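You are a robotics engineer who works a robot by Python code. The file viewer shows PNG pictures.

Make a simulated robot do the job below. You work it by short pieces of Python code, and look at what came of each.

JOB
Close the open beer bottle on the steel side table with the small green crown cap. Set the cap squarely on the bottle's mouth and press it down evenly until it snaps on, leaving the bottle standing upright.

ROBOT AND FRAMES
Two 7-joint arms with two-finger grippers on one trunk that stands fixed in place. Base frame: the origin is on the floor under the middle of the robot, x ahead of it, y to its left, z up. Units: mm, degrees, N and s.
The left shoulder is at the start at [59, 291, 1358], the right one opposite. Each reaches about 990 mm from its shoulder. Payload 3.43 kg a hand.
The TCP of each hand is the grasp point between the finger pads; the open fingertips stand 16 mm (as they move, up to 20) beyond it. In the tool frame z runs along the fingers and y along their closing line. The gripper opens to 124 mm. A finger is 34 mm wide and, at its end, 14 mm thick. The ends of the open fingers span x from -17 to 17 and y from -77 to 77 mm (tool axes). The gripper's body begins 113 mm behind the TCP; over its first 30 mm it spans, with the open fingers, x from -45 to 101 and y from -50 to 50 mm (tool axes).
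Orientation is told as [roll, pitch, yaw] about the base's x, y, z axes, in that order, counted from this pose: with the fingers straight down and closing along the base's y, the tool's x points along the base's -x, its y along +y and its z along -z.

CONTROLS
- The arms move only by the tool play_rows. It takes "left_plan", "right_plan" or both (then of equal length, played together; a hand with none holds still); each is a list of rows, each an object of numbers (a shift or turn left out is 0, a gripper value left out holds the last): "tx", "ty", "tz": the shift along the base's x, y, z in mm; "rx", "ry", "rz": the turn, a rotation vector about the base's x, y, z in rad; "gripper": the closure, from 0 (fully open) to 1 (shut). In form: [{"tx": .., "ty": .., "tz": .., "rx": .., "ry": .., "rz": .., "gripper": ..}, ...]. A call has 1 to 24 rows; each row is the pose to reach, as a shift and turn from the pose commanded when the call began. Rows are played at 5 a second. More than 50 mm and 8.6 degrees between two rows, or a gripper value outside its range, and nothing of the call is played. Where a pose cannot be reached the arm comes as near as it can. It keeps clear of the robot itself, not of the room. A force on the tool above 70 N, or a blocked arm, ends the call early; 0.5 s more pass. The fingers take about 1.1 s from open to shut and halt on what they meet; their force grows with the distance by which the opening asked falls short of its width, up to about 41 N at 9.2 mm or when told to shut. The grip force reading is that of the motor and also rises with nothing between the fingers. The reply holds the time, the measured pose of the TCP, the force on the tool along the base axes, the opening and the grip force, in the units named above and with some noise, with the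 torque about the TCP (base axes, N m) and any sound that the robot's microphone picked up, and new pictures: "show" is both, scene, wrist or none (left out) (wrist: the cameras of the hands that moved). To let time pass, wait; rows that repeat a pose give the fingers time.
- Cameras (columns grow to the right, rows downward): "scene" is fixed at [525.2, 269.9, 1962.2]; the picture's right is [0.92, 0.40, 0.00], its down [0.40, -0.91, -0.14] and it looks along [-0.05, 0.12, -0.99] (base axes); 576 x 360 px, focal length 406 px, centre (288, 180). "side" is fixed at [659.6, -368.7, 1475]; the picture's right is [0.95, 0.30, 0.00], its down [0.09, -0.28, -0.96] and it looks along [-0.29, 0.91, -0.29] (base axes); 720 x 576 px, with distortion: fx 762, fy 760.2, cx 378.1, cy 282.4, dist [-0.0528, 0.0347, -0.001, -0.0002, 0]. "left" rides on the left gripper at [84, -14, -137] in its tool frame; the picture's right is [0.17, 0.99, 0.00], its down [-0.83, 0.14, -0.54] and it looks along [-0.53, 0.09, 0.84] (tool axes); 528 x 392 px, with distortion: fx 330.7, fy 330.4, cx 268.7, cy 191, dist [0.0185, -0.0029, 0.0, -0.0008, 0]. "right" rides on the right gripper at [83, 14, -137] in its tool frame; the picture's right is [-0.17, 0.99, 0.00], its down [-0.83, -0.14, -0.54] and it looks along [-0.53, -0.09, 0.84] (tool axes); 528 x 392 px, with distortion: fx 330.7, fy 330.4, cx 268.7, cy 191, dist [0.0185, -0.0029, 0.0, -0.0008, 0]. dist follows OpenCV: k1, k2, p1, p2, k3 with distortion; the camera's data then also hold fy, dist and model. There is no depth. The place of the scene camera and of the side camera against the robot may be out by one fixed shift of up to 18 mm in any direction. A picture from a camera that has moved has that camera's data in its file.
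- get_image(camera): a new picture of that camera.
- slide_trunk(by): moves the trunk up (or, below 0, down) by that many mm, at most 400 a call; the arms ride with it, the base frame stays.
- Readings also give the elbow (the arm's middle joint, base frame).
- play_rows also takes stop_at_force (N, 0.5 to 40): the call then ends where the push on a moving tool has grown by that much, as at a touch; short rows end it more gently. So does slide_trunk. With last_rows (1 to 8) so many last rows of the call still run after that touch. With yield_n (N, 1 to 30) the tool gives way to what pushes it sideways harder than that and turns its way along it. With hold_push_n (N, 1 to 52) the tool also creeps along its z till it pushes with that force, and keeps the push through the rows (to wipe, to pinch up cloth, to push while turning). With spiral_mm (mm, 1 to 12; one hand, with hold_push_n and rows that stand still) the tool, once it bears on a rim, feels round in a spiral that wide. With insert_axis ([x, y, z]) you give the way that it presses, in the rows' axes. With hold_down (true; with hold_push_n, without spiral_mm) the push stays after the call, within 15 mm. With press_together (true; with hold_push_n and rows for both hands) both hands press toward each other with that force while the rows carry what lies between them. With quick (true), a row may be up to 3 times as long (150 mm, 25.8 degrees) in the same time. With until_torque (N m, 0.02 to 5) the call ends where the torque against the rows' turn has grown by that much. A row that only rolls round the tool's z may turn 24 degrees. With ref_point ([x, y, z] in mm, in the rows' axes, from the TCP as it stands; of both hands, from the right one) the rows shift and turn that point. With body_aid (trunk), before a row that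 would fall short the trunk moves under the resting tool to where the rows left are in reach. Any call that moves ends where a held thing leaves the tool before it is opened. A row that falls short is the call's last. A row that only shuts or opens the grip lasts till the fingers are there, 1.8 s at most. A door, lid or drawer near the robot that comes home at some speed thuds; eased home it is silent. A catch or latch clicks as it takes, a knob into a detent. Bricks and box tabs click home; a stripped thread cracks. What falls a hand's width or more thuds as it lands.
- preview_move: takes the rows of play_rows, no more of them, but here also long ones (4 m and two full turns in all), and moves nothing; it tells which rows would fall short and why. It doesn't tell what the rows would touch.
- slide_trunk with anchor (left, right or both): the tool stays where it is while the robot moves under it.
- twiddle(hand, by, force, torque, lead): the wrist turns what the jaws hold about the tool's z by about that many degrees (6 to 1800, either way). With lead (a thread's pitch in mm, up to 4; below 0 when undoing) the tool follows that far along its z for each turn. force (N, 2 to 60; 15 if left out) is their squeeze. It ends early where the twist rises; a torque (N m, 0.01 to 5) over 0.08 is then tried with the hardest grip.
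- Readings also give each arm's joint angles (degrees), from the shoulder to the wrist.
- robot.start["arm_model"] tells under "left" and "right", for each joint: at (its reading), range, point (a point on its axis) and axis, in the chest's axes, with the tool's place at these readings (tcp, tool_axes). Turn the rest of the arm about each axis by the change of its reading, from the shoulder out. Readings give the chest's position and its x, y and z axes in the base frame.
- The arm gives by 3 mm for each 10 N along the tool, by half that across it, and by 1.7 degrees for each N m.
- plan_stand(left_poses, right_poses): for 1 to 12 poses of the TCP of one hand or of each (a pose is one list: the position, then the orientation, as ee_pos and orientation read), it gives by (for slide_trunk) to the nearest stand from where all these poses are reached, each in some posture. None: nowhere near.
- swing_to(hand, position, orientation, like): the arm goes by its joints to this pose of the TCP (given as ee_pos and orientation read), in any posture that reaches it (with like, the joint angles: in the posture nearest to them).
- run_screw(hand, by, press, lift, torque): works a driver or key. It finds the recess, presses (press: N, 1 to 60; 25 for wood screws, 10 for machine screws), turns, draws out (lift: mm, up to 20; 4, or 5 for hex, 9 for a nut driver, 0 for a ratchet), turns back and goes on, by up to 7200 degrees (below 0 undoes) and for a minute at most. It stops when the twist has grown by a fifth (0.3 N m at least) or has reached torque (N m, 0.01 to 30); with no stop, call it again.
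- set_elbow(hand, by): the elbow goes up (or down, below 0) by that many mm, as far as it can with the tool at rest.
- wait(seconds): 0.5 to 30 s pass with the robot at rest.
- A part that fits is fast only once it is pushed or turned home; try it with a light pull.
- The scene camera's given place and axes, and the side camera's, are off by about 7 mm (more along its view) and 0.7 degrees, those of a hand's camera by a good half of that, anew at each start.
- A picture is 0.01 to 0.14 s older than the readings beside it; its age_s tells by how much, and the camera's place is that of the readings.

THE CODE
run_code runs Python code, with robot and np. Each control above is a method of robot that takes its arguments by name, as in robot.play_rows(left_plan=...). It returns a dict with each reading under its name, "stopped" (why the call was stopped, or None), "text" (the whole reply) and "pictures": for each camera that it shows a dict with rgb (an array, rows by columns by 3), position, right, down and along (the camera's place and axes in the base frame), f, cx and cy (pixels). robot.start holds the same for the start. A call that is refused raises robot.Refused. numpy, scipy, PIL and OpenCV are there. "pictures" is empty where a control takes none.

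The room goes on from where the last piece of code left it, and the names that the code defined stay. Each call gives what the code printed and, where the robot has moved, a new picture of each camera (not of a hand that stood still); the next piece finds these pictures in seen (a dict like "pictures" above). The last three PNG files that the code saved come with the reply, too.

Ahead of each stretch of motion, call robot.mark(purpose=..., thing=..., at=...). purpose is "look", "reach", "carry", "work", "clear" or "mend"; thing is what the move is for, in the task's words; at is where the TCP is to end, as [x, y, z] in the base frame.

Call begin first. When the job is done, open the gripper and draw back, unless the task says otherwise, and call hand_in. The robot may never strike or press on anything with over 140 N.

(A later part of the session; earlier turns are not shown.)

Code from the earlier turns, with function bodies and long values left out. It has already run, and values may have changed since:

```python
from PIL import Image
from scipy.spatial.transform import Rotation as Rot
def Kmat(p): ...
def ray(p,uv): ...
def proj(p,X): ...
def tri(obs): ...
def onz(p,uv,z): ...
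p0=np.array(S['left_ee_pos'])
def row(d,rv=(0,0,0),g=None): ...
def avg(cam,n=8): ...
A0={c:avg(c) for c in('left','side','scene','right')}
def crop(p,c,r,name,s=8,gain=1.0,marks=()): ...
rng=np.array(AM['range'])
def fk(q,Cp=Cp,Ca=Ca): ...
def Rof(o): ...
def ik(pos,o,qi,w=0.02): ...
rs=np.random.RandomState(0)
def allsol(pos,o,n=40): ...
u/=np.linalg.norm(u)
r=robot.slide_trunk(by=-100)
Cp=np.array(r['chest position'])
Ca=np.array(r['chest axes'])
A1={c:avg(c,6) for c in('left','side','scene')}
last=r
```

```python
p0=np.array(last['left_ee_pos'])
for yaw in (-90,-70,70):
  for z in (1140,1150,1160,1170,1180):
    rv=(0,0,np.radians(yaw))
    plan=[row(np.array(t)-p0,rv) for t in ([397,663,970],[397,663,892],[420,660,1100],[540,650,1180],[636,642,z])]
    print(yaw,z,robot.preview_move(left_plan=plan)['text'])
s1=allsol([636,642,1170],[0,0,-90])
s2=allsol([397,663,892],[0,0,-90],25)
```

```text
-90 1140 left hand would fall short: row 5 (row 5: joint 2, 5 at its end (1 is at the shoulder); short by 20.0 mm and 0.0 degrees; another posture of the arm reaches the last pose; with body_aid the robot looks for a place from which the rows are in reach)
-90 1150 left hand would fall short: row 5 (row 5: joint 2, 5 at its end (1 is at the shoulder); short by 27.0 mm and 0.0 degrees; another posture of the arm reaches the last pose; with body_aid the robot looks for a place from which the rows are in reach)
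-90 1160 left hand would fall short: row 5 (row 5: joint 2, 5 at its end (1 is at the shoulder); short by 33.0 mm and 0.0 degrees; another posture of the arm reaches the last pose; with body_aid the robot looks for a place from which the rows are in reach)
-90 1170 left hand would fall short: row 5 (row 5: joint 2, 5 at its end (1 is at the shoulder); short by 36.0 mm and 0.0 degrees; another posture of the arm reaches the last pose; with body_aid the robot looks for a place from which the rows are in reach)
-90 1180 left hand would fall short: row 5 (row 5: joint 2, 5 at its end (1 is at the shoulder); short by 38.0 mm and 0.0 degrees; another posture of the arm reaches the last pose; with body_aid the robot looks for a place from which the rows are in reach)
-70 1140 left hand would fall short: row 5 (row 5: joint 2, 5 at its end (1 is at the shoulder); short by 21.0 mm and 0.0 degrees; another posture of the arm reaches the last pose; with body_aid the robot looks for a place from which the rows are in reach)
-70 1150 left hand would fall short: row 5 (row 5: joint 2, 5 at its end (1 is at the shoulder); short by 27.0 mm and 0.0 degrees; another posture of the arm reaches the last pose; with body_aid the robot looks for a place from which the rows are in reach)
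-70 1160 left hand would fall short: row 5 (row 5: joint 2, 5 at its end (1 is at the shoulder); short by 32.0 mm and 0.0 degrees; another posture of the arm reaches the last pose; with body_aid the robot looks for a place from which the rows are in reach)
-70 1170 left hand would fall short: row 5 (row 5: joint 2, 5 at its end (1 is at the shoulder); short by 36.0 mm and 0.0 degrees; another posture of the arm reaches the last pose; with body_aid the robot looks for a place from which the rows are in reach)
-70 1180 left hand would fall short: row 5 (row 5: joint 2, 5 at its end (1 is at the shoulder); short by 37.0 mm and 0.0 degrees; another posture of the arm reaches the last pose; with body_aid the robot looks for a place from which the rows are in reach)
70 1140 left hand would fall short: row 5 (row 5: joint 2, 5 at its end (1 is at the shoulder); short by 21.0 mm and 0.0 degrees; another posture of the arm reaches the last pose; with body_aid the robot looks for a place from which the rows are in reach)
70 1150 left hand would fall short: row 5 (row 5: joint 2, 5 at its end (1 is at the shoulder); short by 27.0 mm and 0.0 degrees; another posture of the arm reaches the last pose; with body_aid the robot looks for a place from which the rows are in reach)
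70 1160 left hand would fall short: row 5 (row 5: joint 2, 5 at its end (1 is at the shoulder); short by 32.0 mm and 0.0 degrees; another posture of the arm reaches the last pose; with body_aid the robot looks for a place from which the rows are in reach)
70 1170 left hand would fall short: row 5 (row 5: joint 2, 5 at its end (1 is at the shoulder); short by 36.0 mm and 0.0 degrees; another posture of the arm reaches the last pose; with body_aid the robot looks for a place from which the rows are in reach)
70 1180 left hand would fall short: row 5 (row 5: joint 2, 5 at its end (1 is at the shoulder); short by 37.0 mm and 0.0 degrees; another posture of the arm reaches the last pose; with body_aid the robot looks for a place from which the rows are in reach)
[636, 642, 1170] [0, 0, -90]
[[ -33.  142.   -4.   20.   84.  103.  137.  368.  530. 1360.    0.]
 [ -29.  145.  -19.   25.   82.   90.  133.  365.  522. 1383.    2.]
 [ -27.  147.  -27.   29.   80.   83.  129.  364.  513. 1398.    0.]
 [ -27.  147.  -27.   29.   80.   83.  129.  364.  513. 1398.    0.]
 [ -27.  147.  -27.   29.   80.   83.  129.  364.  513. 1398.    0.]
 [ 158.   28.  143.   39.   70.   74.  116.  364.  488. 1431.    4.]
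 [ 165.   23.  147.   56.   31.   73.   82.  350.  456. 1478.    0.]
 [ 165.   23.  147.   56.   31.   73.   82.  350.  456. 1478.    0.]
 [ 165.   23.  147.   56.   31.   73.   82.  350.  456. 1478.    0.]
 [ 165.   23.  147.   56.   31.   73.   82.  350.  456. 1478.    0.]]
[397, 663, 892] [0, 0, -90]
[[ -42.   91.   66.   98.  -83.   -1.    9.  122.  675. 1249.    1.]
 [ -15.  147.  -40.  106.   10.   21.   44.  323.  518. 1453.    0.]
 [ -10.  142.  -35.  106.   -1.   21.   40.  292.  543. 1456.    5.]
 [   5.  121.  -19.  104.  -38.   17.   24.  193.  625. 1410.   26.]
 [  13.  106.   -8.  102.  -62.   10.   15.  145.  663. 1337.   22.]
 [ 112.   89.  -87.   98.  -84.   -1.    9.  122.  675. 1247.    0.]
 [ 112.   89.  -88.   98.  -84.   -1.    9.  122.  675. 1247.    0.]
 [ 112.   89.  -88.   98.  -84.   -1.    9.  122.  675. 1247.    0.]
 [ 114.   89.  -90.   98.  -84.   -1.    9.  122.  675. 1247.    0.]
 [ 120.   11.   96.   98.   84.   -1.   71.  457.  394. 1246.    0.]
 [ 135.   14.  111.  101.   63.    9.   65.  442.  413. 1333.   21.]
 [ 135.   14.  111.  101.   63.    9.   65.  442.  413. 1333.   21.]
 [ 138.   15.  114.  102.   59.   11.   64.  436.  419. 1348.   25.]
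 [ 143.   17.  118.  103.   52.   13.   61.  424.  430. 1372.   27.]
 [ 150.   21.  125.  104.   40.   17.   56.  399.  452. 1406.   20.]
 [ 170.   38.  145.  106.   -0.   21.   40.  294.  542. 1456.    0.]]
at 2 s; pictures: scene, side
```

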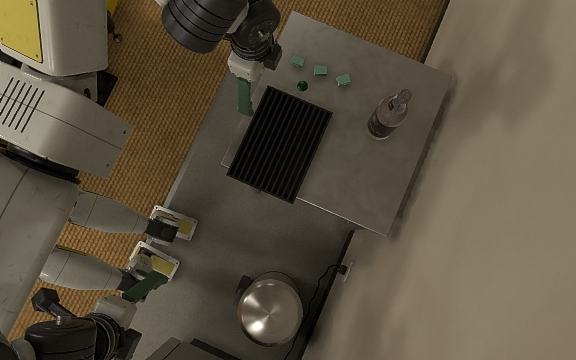

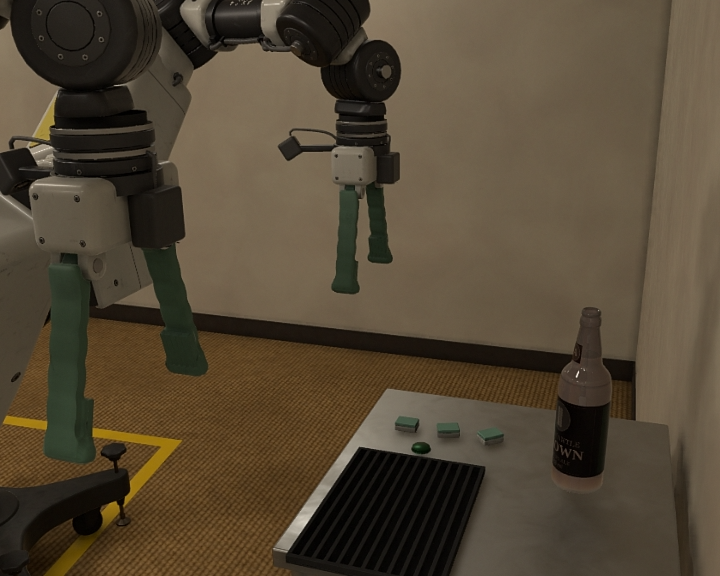

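```python
Cnow=(Cp.copy(),Ca.copy())
def chest(h,dx=0):
    t=h/-100.
    x=40.8+26.6*t+dx;z=1366-105.2*t;a=np.radians(21.71+(30.38-21.71)*t)
    return np.array([x,-0.2,z]),np.array([[np.cos(a),0,-np.sin(a)],[0,1,0],[np.sin(a),0,np.cos(a)]])
from scipy.optimize import minimize
def bestmargin(pos,o,qi):
    Rt=Rof(o)
    def eq(x):
        p,R,_=fk(x[:7]);return np.r_[(p-pos)/10,30*Rot.from_matrix(R@Rt.T).as_rotvec()]
    def ie(x): return np.r_[x[:7]-rng[:,0]-x[7],rng[:,1]-x[:7]-x[7]]
    s=minimize(lambda x:-x[7],np.r_[qi,0],constraints=[dict(type='eq',fun=eq),dict(type='ineq',fun=ie)],method='SLSQP',options=dict(maxiter=150))
    return s.x.round(1),round(np.linalg.norm(eq(s.x)),3)
for h in (-100,0,30,60,83):
    fk.__defaults__=chest(h)
    for z in (1140,1170):
        print(h,z,bestmargin(np.array([636,642,z]),[0,0,-90],np.array([-39.67,146,13.1,47,-55.8,56.65,15.25])),bestmargin(np.array([636,642,z]),[0,0,-90],np.array([150,28,140,39,70,70,116.])))
fk.__defaults__=Cnow
```

```text
-100 1140 (array([-22.2, 150.6,   6.1,  44.4, -68.4,  65.8,   3. ,  -3.6]), np.float64(0.0)) (array([154.8,  25.7, 136.2,  41.2,  72.9,  65.7, 116.4,  10.8]), np.float64(0.0))
-100 1170 (array([-19. , 153.5,  -2.6,  46.1, -59.2,  72.7,   9.6,  -6.5]), np.float64(0.0)) (array([160. ,  25.6, 141.8,  45. ,  61.2,  72.8, 107.3,   5.2]), np.float64(0.0))
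0 1140 (array([-42.8, 146.4,  19.5,  41.4, -65.3,  54.7,   6.7,   0.6]), np.float64(0.0)) (array([133. ,  25.4, 133.9,  37. ,  70.9,  53.4, 116. ,  13.1]), np.float64(0.0))
0 1170 (array([-39.4, 148.4,  12.9,  42.3, -62.3,  60. ,   9. ,  -1.4]), np.float64(0.0)) (array([135.8,  26.8, 137.5,  35.3,  71.3,  59.4, 117.1,   9.5]), np.float64(0.0))
30 1140 (array([-48.8, 146.3,  19.7,  41. , -60.3,  54.2,  10.7,   0.7]), np.float64(0.0)) (array([125. ,  27.3, 135.9,  30.6,  72.1,  52.5, 119.3,  11.1]), np.float64(0.0))
30 1170 (array([-45.5, 147.9,  14.7,  41.6, -58.9,  58.3,  11.8,  -0.9]), np.float64(0.0)) (array([129.3,  27.2, 138.7,  33.4,  69.3,  57.6, 116.4,   8.3]), np.float64(0.0))
60 1140 (array([-54.9, 146.8,  18.4,  40.3, -53.7,  54.7,  15.7,   0.2]), np.float64(0.0)) (array([119.3,  27.9, 140.4,  30.1,  66.1,  53.7, 115.3,   6.6]), np.float64(0.0))
60 1170 (array([-51.7, 147.8,  15. ,  40.9, -53.9,  57.7,  15.8,  -0.8]), np.float64(0.0)) (array([123.1,  27.7, 141.5,  32.1,  65.2,  57.2, 113.9,   5.5]), np.float64(0.0))
83 1140 (array([-59.6, 147.3,  16.8,  39.4, -47.8,  55.5,  20.3,  -0.3]), np.float64(0.0)) (array([114.9,  28.4, 144.7,  29.5,  60.5,  55.1, 111.3,   2.3]), np.float64(0.0))
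83 1170 (array([-56.4, 148. ,  14.4,  40.1, -49. ,  57.8,  19.6,  -1. ]), np.float64(0.0)) (array([118.5,  28.2, 144.7,  31.1,  60.9,  57.6, 111. ,   2.3]), np.float64(0.0))
at 2 s; pictures: none, as the robot has not moved
```

```python
qn=np.array(last['left_joint angles'])
def show(qa,qb,n=13):
    pa=fk(qa)[0];pb=fk(qb)[0]
    for t in np.linspace(0,1,n):
        p,R,js=fk(qa+(qb-qa)*t)
        s=np.clip((p-pa)@(pb-pa)/((pb-pa)@(pb-pa)),0,1)
        print(round(t,2),p.round(0),'dev',round(np.linalg.norm(p-pa-s*(pb-pa))),'z',R[:,2],'elb',js[3].round(0),'wr',js[5].round(0))
for like in ([125,12,100,100,78,5,68],[143,17,118,103,52,13,61],[160,26,135,105,20,20,50]):
    qb,e=ik(np.array([397,663,980]),[0,0,-90],np.array(like,float));print(qb,e)
    show(qn,qb)
```

```text
[133.33  10.08  92.82 101.54  82.42  11.46  67.93] 0.001055001004311229
0.0 [ 357.  528. 1190.] dev 0 z [ 0.  0. -1.] elb [  73.  589. 1495.] wr [ 357.  528. 1435.]
0.08 [ 448.  462. 1258.] dev 131 z [ 0.4  -0.25 -0.88] elb [  55.  625. 1442.] wr [ 350.  523. 1474.]
0.17 [ 485.  399. 1387.] dev 268 z [ 0.66 -0.51 -0.55] elb [  53.  651. 1385.] wr [ 323.  524. 1521.]
0.25 [ 446.  364. 1544.] dev 400 z [ 0.7  -0.71 -0.09] elb [  67.  669. 1329.] wr [ 274.  537. 1565.]
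0.33 [ 328.  374. 1681.] dev 516 z [ 0.49 -0.79  0.37] elb [  96.  676. 1277.] wr [ 208.  566. 1589.]
0.42 [ 160.  434. 1754.] dev 605 z [ 0.1  -0.71  0.69] elb [ 138.  673. 1235.] wr [ 137.  609. 1584.]
0.5 [ -12.  536. 1735.] dev 659 z [-0.37 -0.51  0.78] elb [ 190.  659. 1206.] wr [  79.  661. 1545.]
0.58 [-138.  657. 1624.] dev 671 z [-0.77 -0.23  0.6 ] elb [ 248.  636. 1192.] wr [  51.  712. 1477.]
0.67 [-177.  767. 1449.] dev 640 z [-0.97  0.06  0.22] elb [ 305.  602. 1194.] wr [  61.  753. 1394.]
0.75 [-117.  837. 1256.] dev 569 z [-0.94  0.26 -0.23] elb [ 359.  560. 1212.] wr [ 113.  774. 1313.]
0.83 [  28.  846. 1094.] dev 424 z [-0.69  0.32 -0.65] elb [ 403.  510. 1243.] wr [ 197.  767. 1252.]
0.92 [216. 785. 997.] dev 219 z [-0.34  0.23 -0.91] elb [ 434.  452. 1285.] wr [ 298.  729. 1221.]
1.0 [397. 663. 980.] dev 0 z [ 0. -0. -1.] elb [ 449.  390. 1333.] wr [ 397.  663. 1225.]
[151.57  13.08 110.4  105.25  55.34  22.3   60.3 ] 0.0012844140081169602
0.0 [ 357.  528. 1190.] dev 0 z [ 0.  0. -1.] elb [  73.  589. 1495.] wr [ 357.  528. 1435.]
0.08 [ 439.  461. 1270.] dev 133 z [ 0.41 -0.24 -0.88] elb [  49.  624. 1443.] wr [ 339.  519. 1486.]
0.17 [ 461.  399. 1406.] dev 272 z [ 0.67 -0.49 -0.55] elb [  43.  650. 1387.] wr [ 296.  518. 1541.]
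0.25 [ 402.  361. 1559.] dev 408 z [ 0.71 -0.69 -0.11] elb [  56.  667. 1332.] wr [ 227.  531. 1585.]
0.33 [ 265.  363. 1682.] dev 527 z [ 0.5  -0.8   0.33] elb [  85.  676. 1283.] wr [ 141.  559. 1601.]
0.42 [  82.  410. 1732.] dev 620 z [ 0.11 -0.78  0.62] elb [ 129.  674. 1246.] wr [  56.  601. 1581.]
0.5 [ -99.  495. 1688.] dev 676 z [-0.36 -0.64  0.67] elb [ 183.  663. 1225.] wr [  -9.  653. 1522.]
0.58 [-223.  601. 1556.] dev 690 z [-0.76 -0.42  0.49] elb [ 242.  642. 1221.] wr [ -36.  705. 1436.]
0.67 [-252.  704. 1370.] dev 660 z [-0.98 -0.18  0.12] elb [ 299.  612. 1237.] wr [ -13.  748. 1340.]
0.75 [-175.  777. 1181.] dev 585 z [-0.95  0.03 -0.31] elb [ 349.  572. 1270.] wr [  58.  770. 1257.]
0.83 [ -11.  799. 1036.] dev 432 z [-0.71  0.14 -0.69] elb [ 386.  524. 1317.] wr [ 164.  766. 1204.]
0.92 [197. 761. 967.] dev 223 z [-0.36  0.13 -0.93] elb [ 405.  468. 1373.] wr [ 285.  730. 1194.]
1.0 [397. 663. 980.] dev 0 z [ 0. -0. -1.] elb [ 405.  407. 1432.] wr [ 397.  663. 1225.]
[170.    22.04 127.99 107.74  22.47  28.84  48.54] 0.0014408813925976321
0.0 [ 357.  528. 1190.] dev 0 z [ 0.  0. -1.] elb [  73.  589. 1495.] wr [ 357.  528. 1435.]
0.08 [ 429.  464. 1283.] dev 134 z [ 0.42 -0.21 -0.88] elb [  42.  621. 1447.] wr [ 326.  515. 1499.]
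0.17 [ 436.  405. 1423.] dev 275 z [ 0.7  -0.43 -0.56] elb [  30.  645. 1393.] wr [ 264.  512. 1561.]
0.25 [ 361.  367. 1569.] dev 413 z [ 0.76 -0.63 -0.13] elb [  37.  663. 1340.] wr [ 174.  522. 1601.]
0.33 [ 211.  360. 1676.] dev 534 z [ 0.58 -0.76  0.29] elb [  62.  674. 1294.] wr [  69.  547. 1605.]
0.42 [  20.  392. 1703.] dev 629 z [ 0.2  -0.8   0.57] elb [ 103.  676. 1261.] wr [ -29.  587. 1564.]
0.5 [-162.  456. 1636.] dev 688 z [-0.26 -0.73  0.63] elb [ 155.  671. 1245.] wr [ -98.  635. 1482.]
0.58 [-282.  542. 1486.] dev 705 z [-0.67 -0.59  0.46] elb [ 210.  656. 1248.] wr [-118.  686. 1374.]
0.67 [-303.  632. 1292.] dev 676 z [-0.91 -0.39  0.11] elb [ 263.  633. 1272.] wr [ -79.  728. 1266.]
0.75 [-215.  704. 1105.] dev 600 z [-0.93 -0.2  -0.31] elb [ 306.  601. 1315.] wr [  12.  753. 1181.]
0.83 [-39. 741. 975.] dev 442 z [-0.73 -0.05 -0.68] elb [ 333.  561. 1372.] wr [ 140.  753. 1142.]
0.92 [183. 728. 932.] dev 229 z [-0.38  0.02 -0.92] elb [ 340.  513. 1437.] wr [ 277.  724. 1158.]
1.0 [397. 663. 980.] dev 0 z [ 0. -0. -1.] elb [ 325.  459. 1502.] wr [ 397.  663. 1225.]
at 2 s; pictures: none, as the robot has not moved
```

```python
qa=np.array([-39.67,146,13.1,47,-55.8,56.65,105.25])
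for h in (-100,0,20,50):
    fk.__defaults__=chest(h)
    for yaw in (-30,0,30):
        for tilt in (3,5,8):
            print(h,yaw,tilt,[bestmargin(np.array([636,642,z]),[0,-tilt,yaw],qa+np.r_[np.zeros(6),yaw])[0][7] for z in (1145,1170)])
for h in (-300,-250,-200,-150,-100,-50):
    fk.__defaults__=chest(h)
    for z in (1140,1170):
        print(h,z,bestmargin(np.array([636,642,z]),[0,0,-90],np.array([-29,145,-19,25,82,95,133.])))
fk.__defaults__=Cnow
```

```text
-100 -30 3 [np.float64(-0.6), np.float64(-3.5)]
-100 -30 5 [np.float64(2.1), np.float64(-1.2)]
-100 -30 8 [np.float64(6.2), np.float64(2.5)]
-100 0 3 [np.float64(0.8), np.float64(-2.8)]
-100 0 5 [np.float64(4.4), np.float64(0.8)]
-100 0 8 [np.float64(8.5), np.float64(5.7)]
-100 30 3 [np.float64(0.8), np.float64(-3.0)]
-100 30 5 [np.float64(4.0), np.float64(0.8)]
-100 30 8 [np.float64(7.5), np.float64(5.0)]
0 -30 3 [np.float64(4.2), np.float64(2.2)]
0 -30 5 [np.float64(7.0), np.float64(4.9)]
0 -30 8 [np.float64(11.0), np.float64(9.0)]
0 0 3 [np.float64(5.6), np.float64(3.4)]
0 0 5 [np.float64(9.1), np.float64(7.2)]
0 0 8 [np.float64(13.2), np.float64(11.5)]
0 30 3 [np.float64(5.5), np.float64(3.3)]
0 30 5 [np.float64(8.6), np.float64(6.8)]
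0 30 8 [np.float64(12.1), np.float64(10.5)]
20 -30 3 [np.float64(4.2), np.float64(2.6)]
20 -30 5 [np.float64(6.9), np.float64(5.2)]
20 -30 8 [np.float64(11.1), np.float64(9.4)]
20 0 3 [np.float64(5.5), np.float64(3.7)]
20 0 5 [np.float64(9.2), np.float64(7.6)]
20 0 8 [np.float64(13.5), np.float64(12.1)]
20 30 3 [np.float64(5.4), np.float64(3.5)]
20 30 5 [np.float64(8.8), np.float64(7.2)]
20 30 8 [np.float64(12.5), np.float64(11.1)]
50 -30 3 [np.float64(3.9), np.float64(2.7)]
50 -30 5 [np.float64(6.4), np.float64(5.3)]
50 -30 8 [np.float64(10.5), np.float64(9.3)]
50 0 3 [np.float64(4.9), np.float64(3.7)]
50 0 5 [np.float64(8.7), np.float64(7.4)]
50 0 8 [np.float64(13.4), np.float64(12.4)]
50 30 3 [np.float64(4.6), np.float64(3.4)]
50 30 5 [np.float64(8.4), np.float64(7.2)]
50 30 8 [np.float64(12.6), np.float64(11.5)]
-300 1140 (array([  7.8, 145.9,  -8.9,  27.5,  53.8, 113.9, 111.2,   1.1]), np.float64(0.0))
-300 1170 (array([  7.5, 147.8, -10. ,  22.5,  41.5, 115.8,  99. ,  -0.8]), np.float64(0.0))
-250 1140 (array([ -1.1, 143.6,  -6.6,  28.9,  67.2, 111.6, 123.9,   3.4]), np.float64(0.0))
-250 1170 (array([  0.1, 145.1,  -7. ,  26.3,  57.3, 113.1, 114.6,   1.9]), np.float64(0.0))
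-200 1140 (array([-12.1, 142. ,  -3.8,  27.3,  77.9, 110. , 133.6,   5. ]), np.float64(0.0))
-200 1170 (array([ -9.6, 143.1,  -4.4,  26.4,  69.4, 111.1, 125.9,   3.9]), np.float64(0.0))
-150 1140 (array([-19.6, 145.6, -22.5,  28.8,  82.6,  89.6, 132.3,   1.4]), np.float64(0.0))
-150 1170 (array([-21.2, 141.7,  -1.1,  23.7,  78.6, 109.7, 134.2,   5.3]), np.float64(0.0))
-100 1140 (array([-30. , 148.5, -36. ,  27.7,  85.5,  72.3, 131.6,  -1.5]), np.float64(0.0))
-100 1170 (array([-28.6, 144.9, -19.7,  25. ,  81.9,  89.4, 132.3,   2.1]), np.float64(0.0))
-50 1140 (array([-41.6, 149.1, -42.1,  23.8,  86.1,  61.5, 132. ,  -2.1]), np.float64(0.0))
-50 1170 (array([-39.1, 146.5, -28.9,  22.7,  83.5,  76.3, 131.9,   0.5]), np.float64(0.0))
at 2 s; pictures: none, as the robot has not moved
```

```python
cmd=dict(p=np.array(last['left_ee_pos']),R=Rof([0,0,0]))
def ease(n,a=0.25):
    t=np.linspace(0,1,1001);v=np.clip(np.minimum(t,1-t)/a,0,1);s=np.cumsum(v);s/=s[-1]
    return np.interp(np.arange(1,n+1)/n,t,s)
def mkplan(target,o,n,g=None,g0=None,via=None,a=0.25):
    p0=cmd['p'];target=np.array(target,float)
    rv=Rot.from_matrix(Rof(o)@cmd['R'].T).as_rotvec()
    rows=[]
    for s in ease(n,a):
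        if via is None: p=p0+(target-p0)*s
        else: p=(1-s)**2*p0+2*s*(1-s)*np.array(via,float)+s*s*target
        rows.append(row(p-p0,rv*s,None if g is None else (g if g0 is None else g0+(g-g0)*min(1,s*1.3))))
    return rows
def go(target,o,n,g=None,g0=None,via=None,a=0.25,**kw):
    global last
    rows=mkplan(target,o,n,g,g0,via,a)
    r=robot.play_rows(left_plan=rows,**kw);last=r
    if r['stopped']: cmd['p']=np.array(r['left_ee_pos']);cmd['R']=Rof(r['left_orientation'])
    else: cmd['p']=np.array(target,float);cmd['R']=Rof(o)
    print('\n'.join(l for l in r['text'].split('\n') if not l.startswith('right')))
    return r
T=[397,663,935];O=[0,-2,-85];via=[397,663,1050]
pv=robot.preview_move(left_plan=mkplan(T,O,15,via=via));print(pv['text'])
if 'every row' in pv['text']:
    robot.mark(purpose="reach",thing="green crown cap",at=T)
    go(T,O,15,g=0.6,g0=0,via=via)
    A2={c:avg(c,6) for c in('left','side','scene')};R2=last
```

```text
every row is in reach
clock: 5.1
left_ee_pos: [396.9, 662.6, 932.8]
left_orientation: [0.0, -1.9, -85.0]
left_contact_force: [-0.6, 0.5, 0.0]
left_ft_torque: [0.01, 0.0, 0.01]
left_grip_width: 49.2
left_grasp_force: 0.0
left_joint angles: [15.3, 118.6, -18.9, 103.5, -48.6, 20.9, 24.9]
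left_elbow: [160.3, 633.4, 1412.0]
left joints allow a turn about the tool's z of: [210.0, -150.0]
trunk travel left (down, up): [-408.0, 183.0]
chest position: [67.7, 0.0, 1260.5]
chest axes: [[0.8624, 0.0001, -0.5062], [0.0, 1.0, 0.0001], [0.5062, -0.0001, 0.8624]]
at 5 s; pictures: scene, left, side
```

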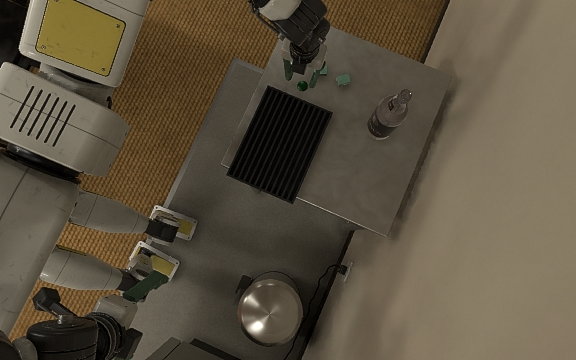

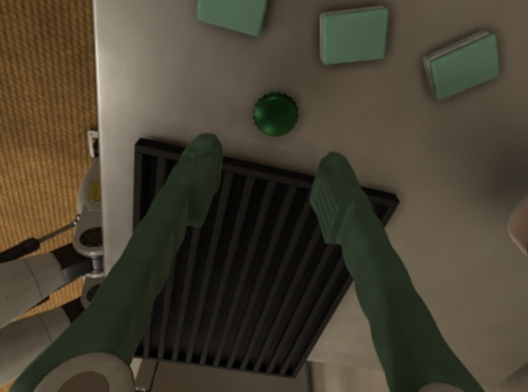

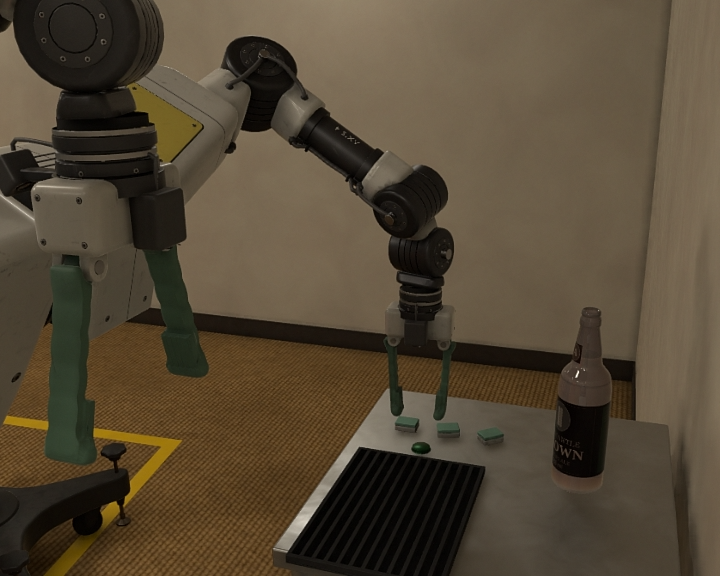

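```python
def toolpts(r,pts): return np.array(r['left_ee_pos'])+np.atleast_2d(pts)@Rof(r['left_orientation']).T
def circ(c,rad,n=24,R=np.eye(3)):
    a=np.linspace(0,2*np.pi,n,endpoint=False);return np.array(c)+rad*np.c_[np.cos(a),np.sin(a),0*a]@R.T
tips=[[x,y,20] for x in(-17,0,17) for y in(-24.6,24.6)]
crop(A2['left'],(272,160),(100,90),'a.png',6,1.8,[proj(A2['left'],toolpts(R2,tips))])
crop(A2['side'],(420,420),(45,45),'b.png',12,1.6,[proj(A2['side'],toolpts(R2,tips))])
crop(A2['scene'],(302,78),(30,25),'c.png',16,1.6,[proj(A2['scene'],toolpts(R2,tips))])
print(tri([(A0['left'],np.array([345,83.5])),(A1['left'],np.array([358.5,101])),(A2['left'],np.array([275.5,114.5]))]))
```

```text
a.png origin 172 70 scale 6
b.png origin 375 375 scale 12
c.png origin 272 53 scale 16
(array([400.05, 667.42, 848.85]), [array([-0.08, -0.61]), array([-0.03,  0.83]), array([-0.18, -0.25])])
at 5 s; pictures: a.png, b.png, c.png
```

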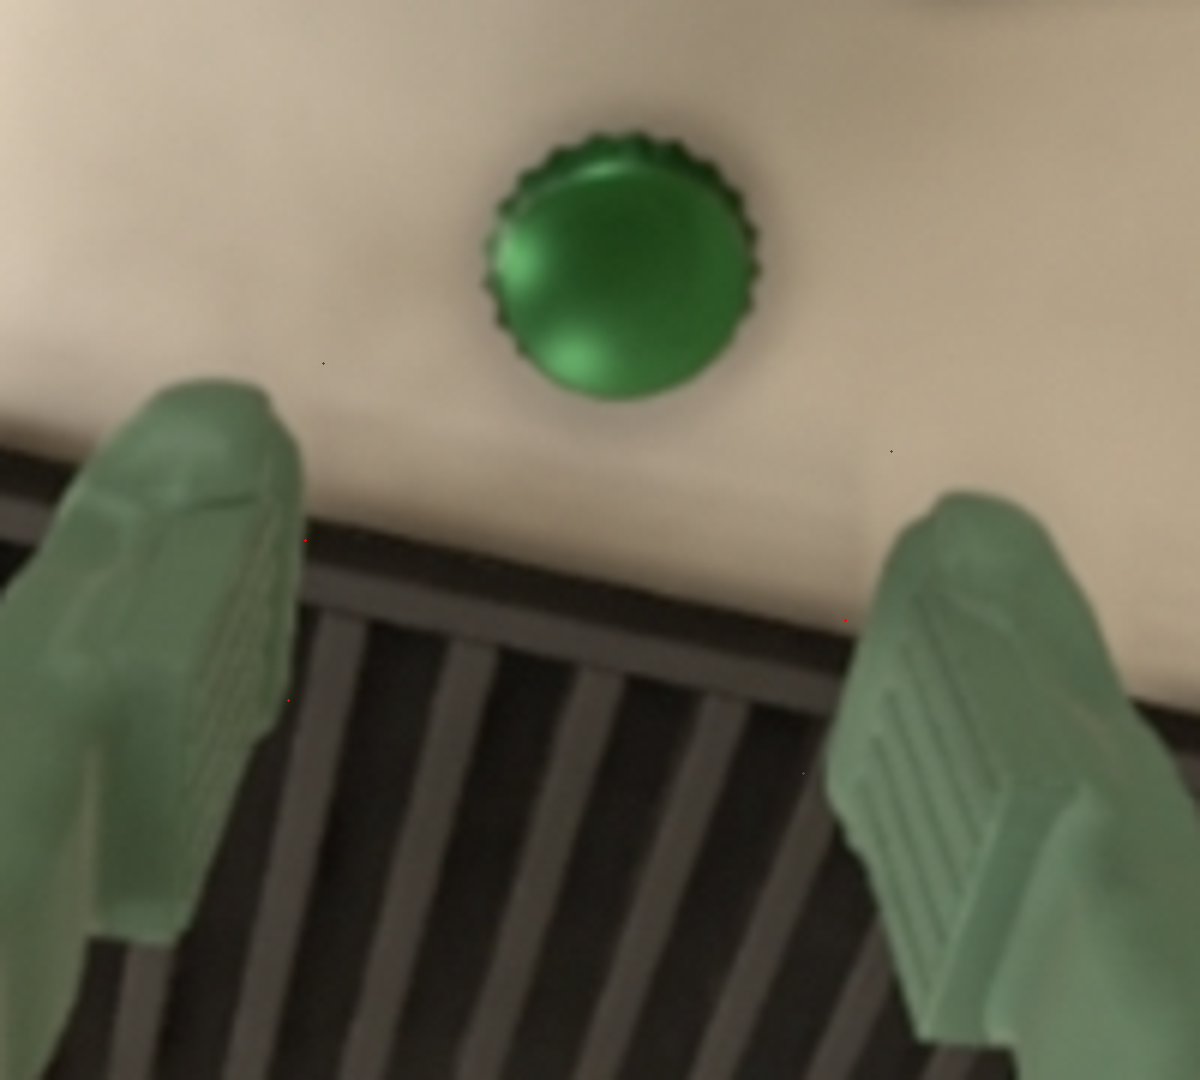

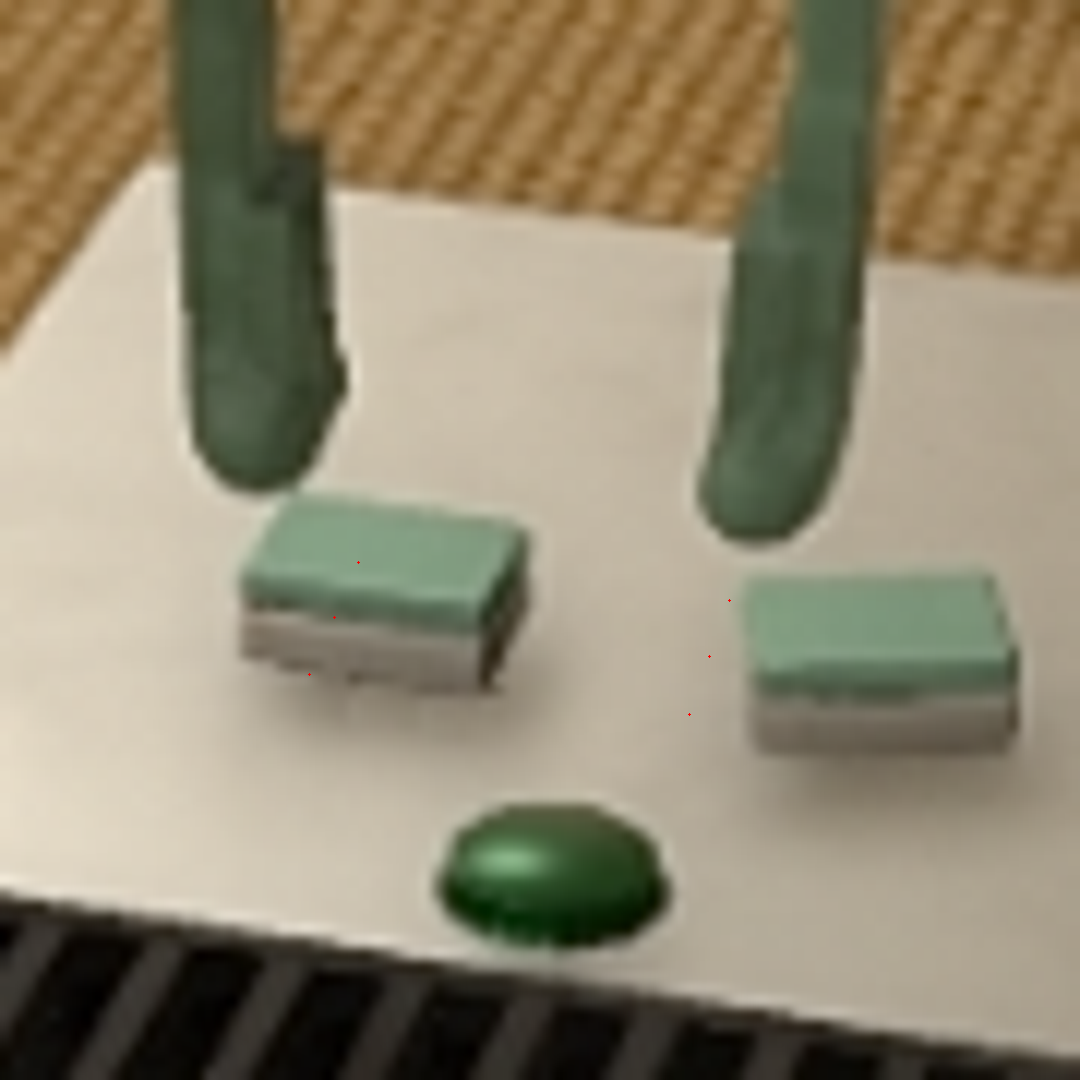

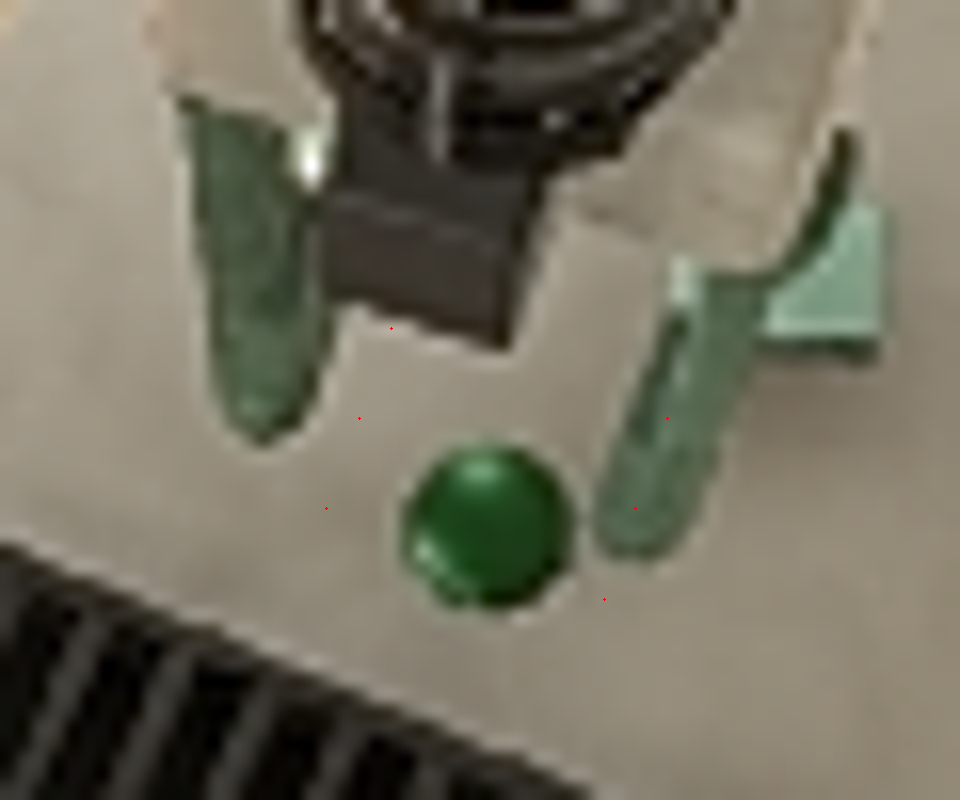

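```python
crop(A0['left'],(395,95),(100,85),'a.png',6,1.8)
crop(A1['left'],(418,105),(110,85),'b.png',6,1.8)
crop(A2['left'],(320,110),(200,110),'c.png',4,1.8)
```

```text
a.png origin 295 10 scale 6
b.png origin 308 20 scale 6
c.png origin 120 0 scale 4
at 5 s; pictures: a.png, b.png, c.png
```

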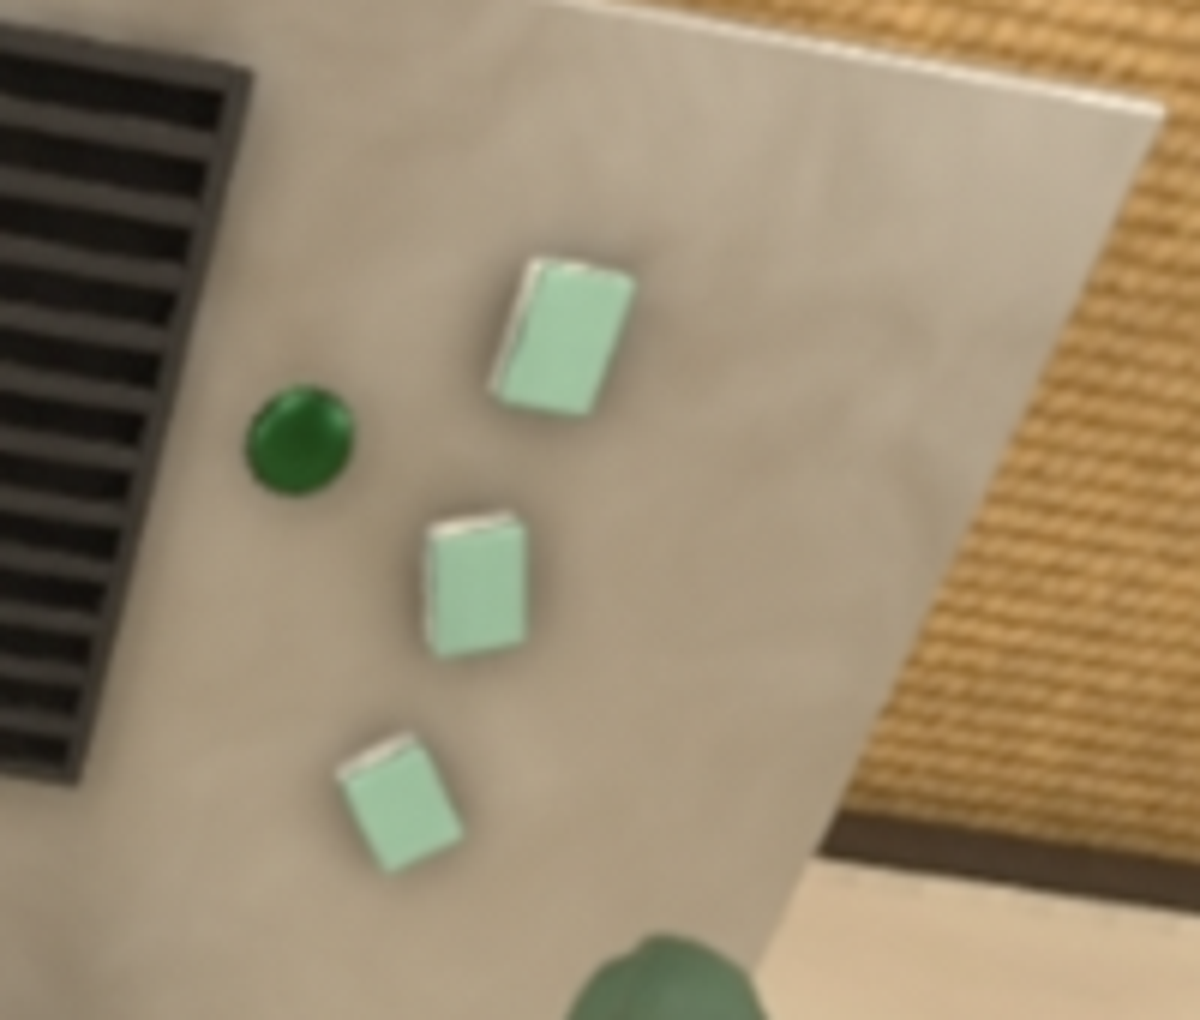

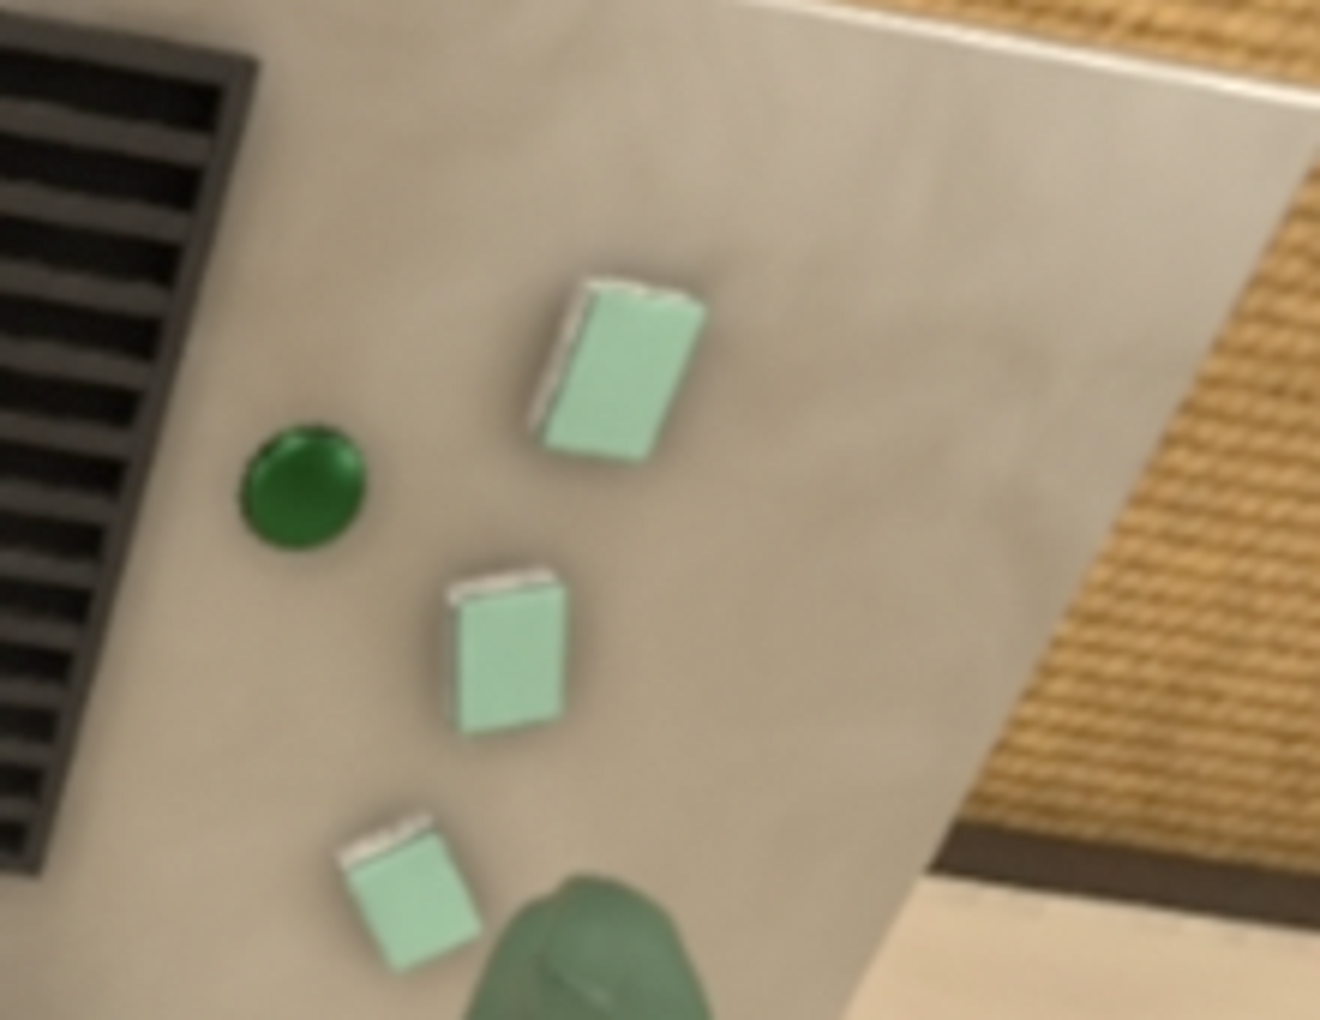

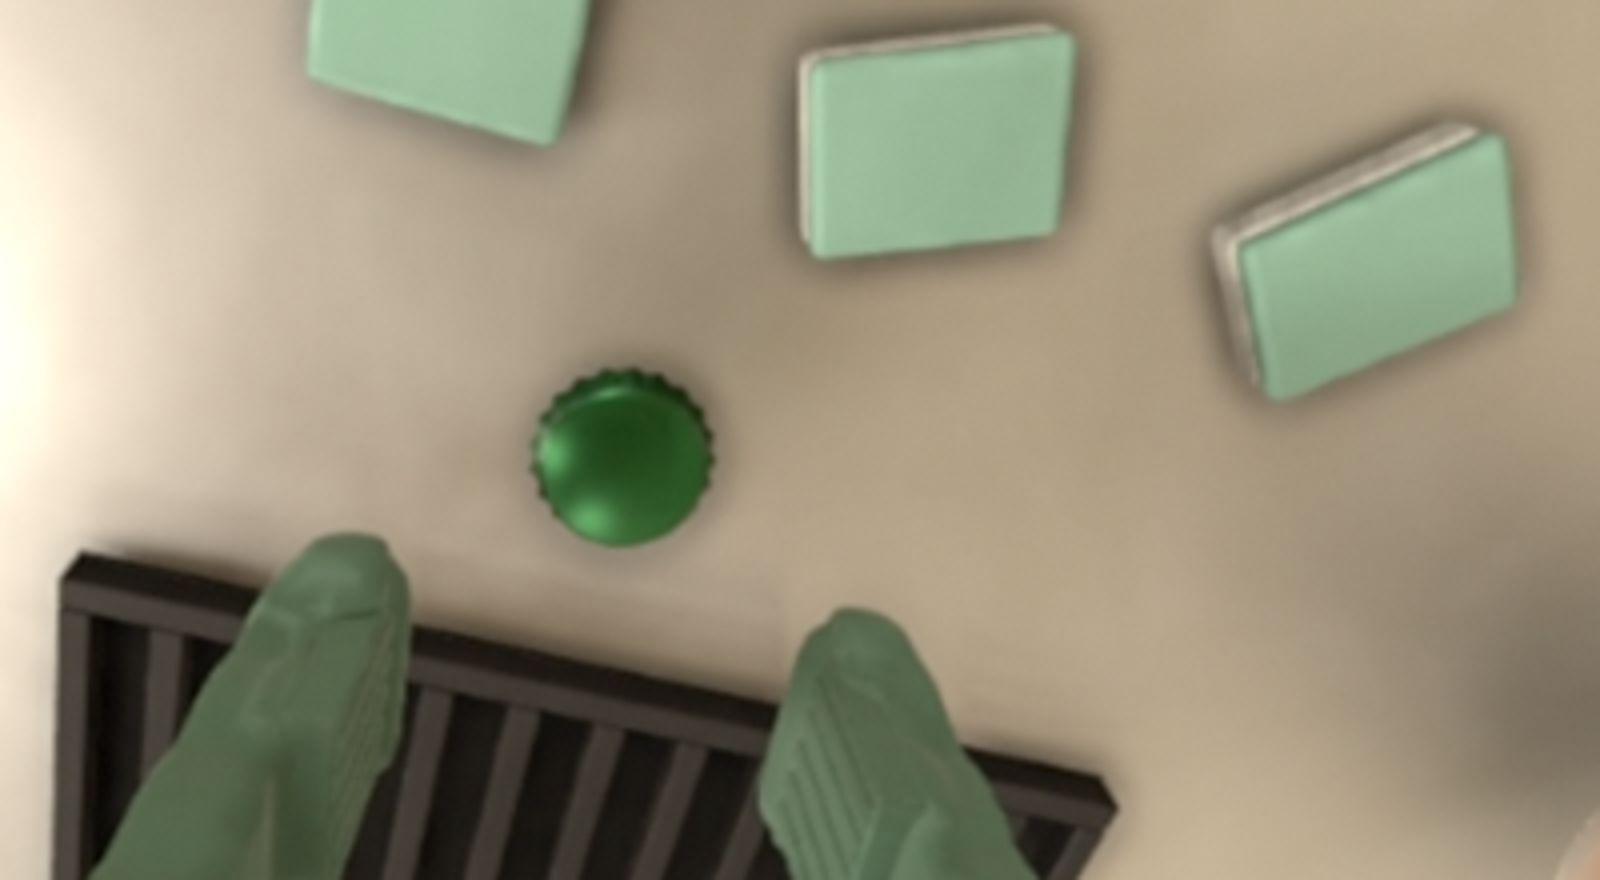

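```python
crop(A0['side'],(432,430),(80,50),'a.png',9,1.8)
crop(A0['scene'],(310,62),(52,56),'b.png',10,1.8)
ims=[]
for p,c in ((A0['left'],(316,298)),(A1['left'],(327,366)),(A0['scene'],(404,98))):
    crop(p,c,(20,20),'t.png',12,1.8);ims.append(np.array(Image.open('t.png')))
import os;os.remove('t.png')
Image.fromarray(np.hstack(ims)).save('c.png')
```

```text
a.png origin 352 380 scale 9
b.png origin 258 6 scale 10
t.png origin 296 278 scale 12
t.png origin 307 346 scale 12
t.png origin 384 78 scale 12
at 5 s; pictures: a.png, b.png, c.png
```

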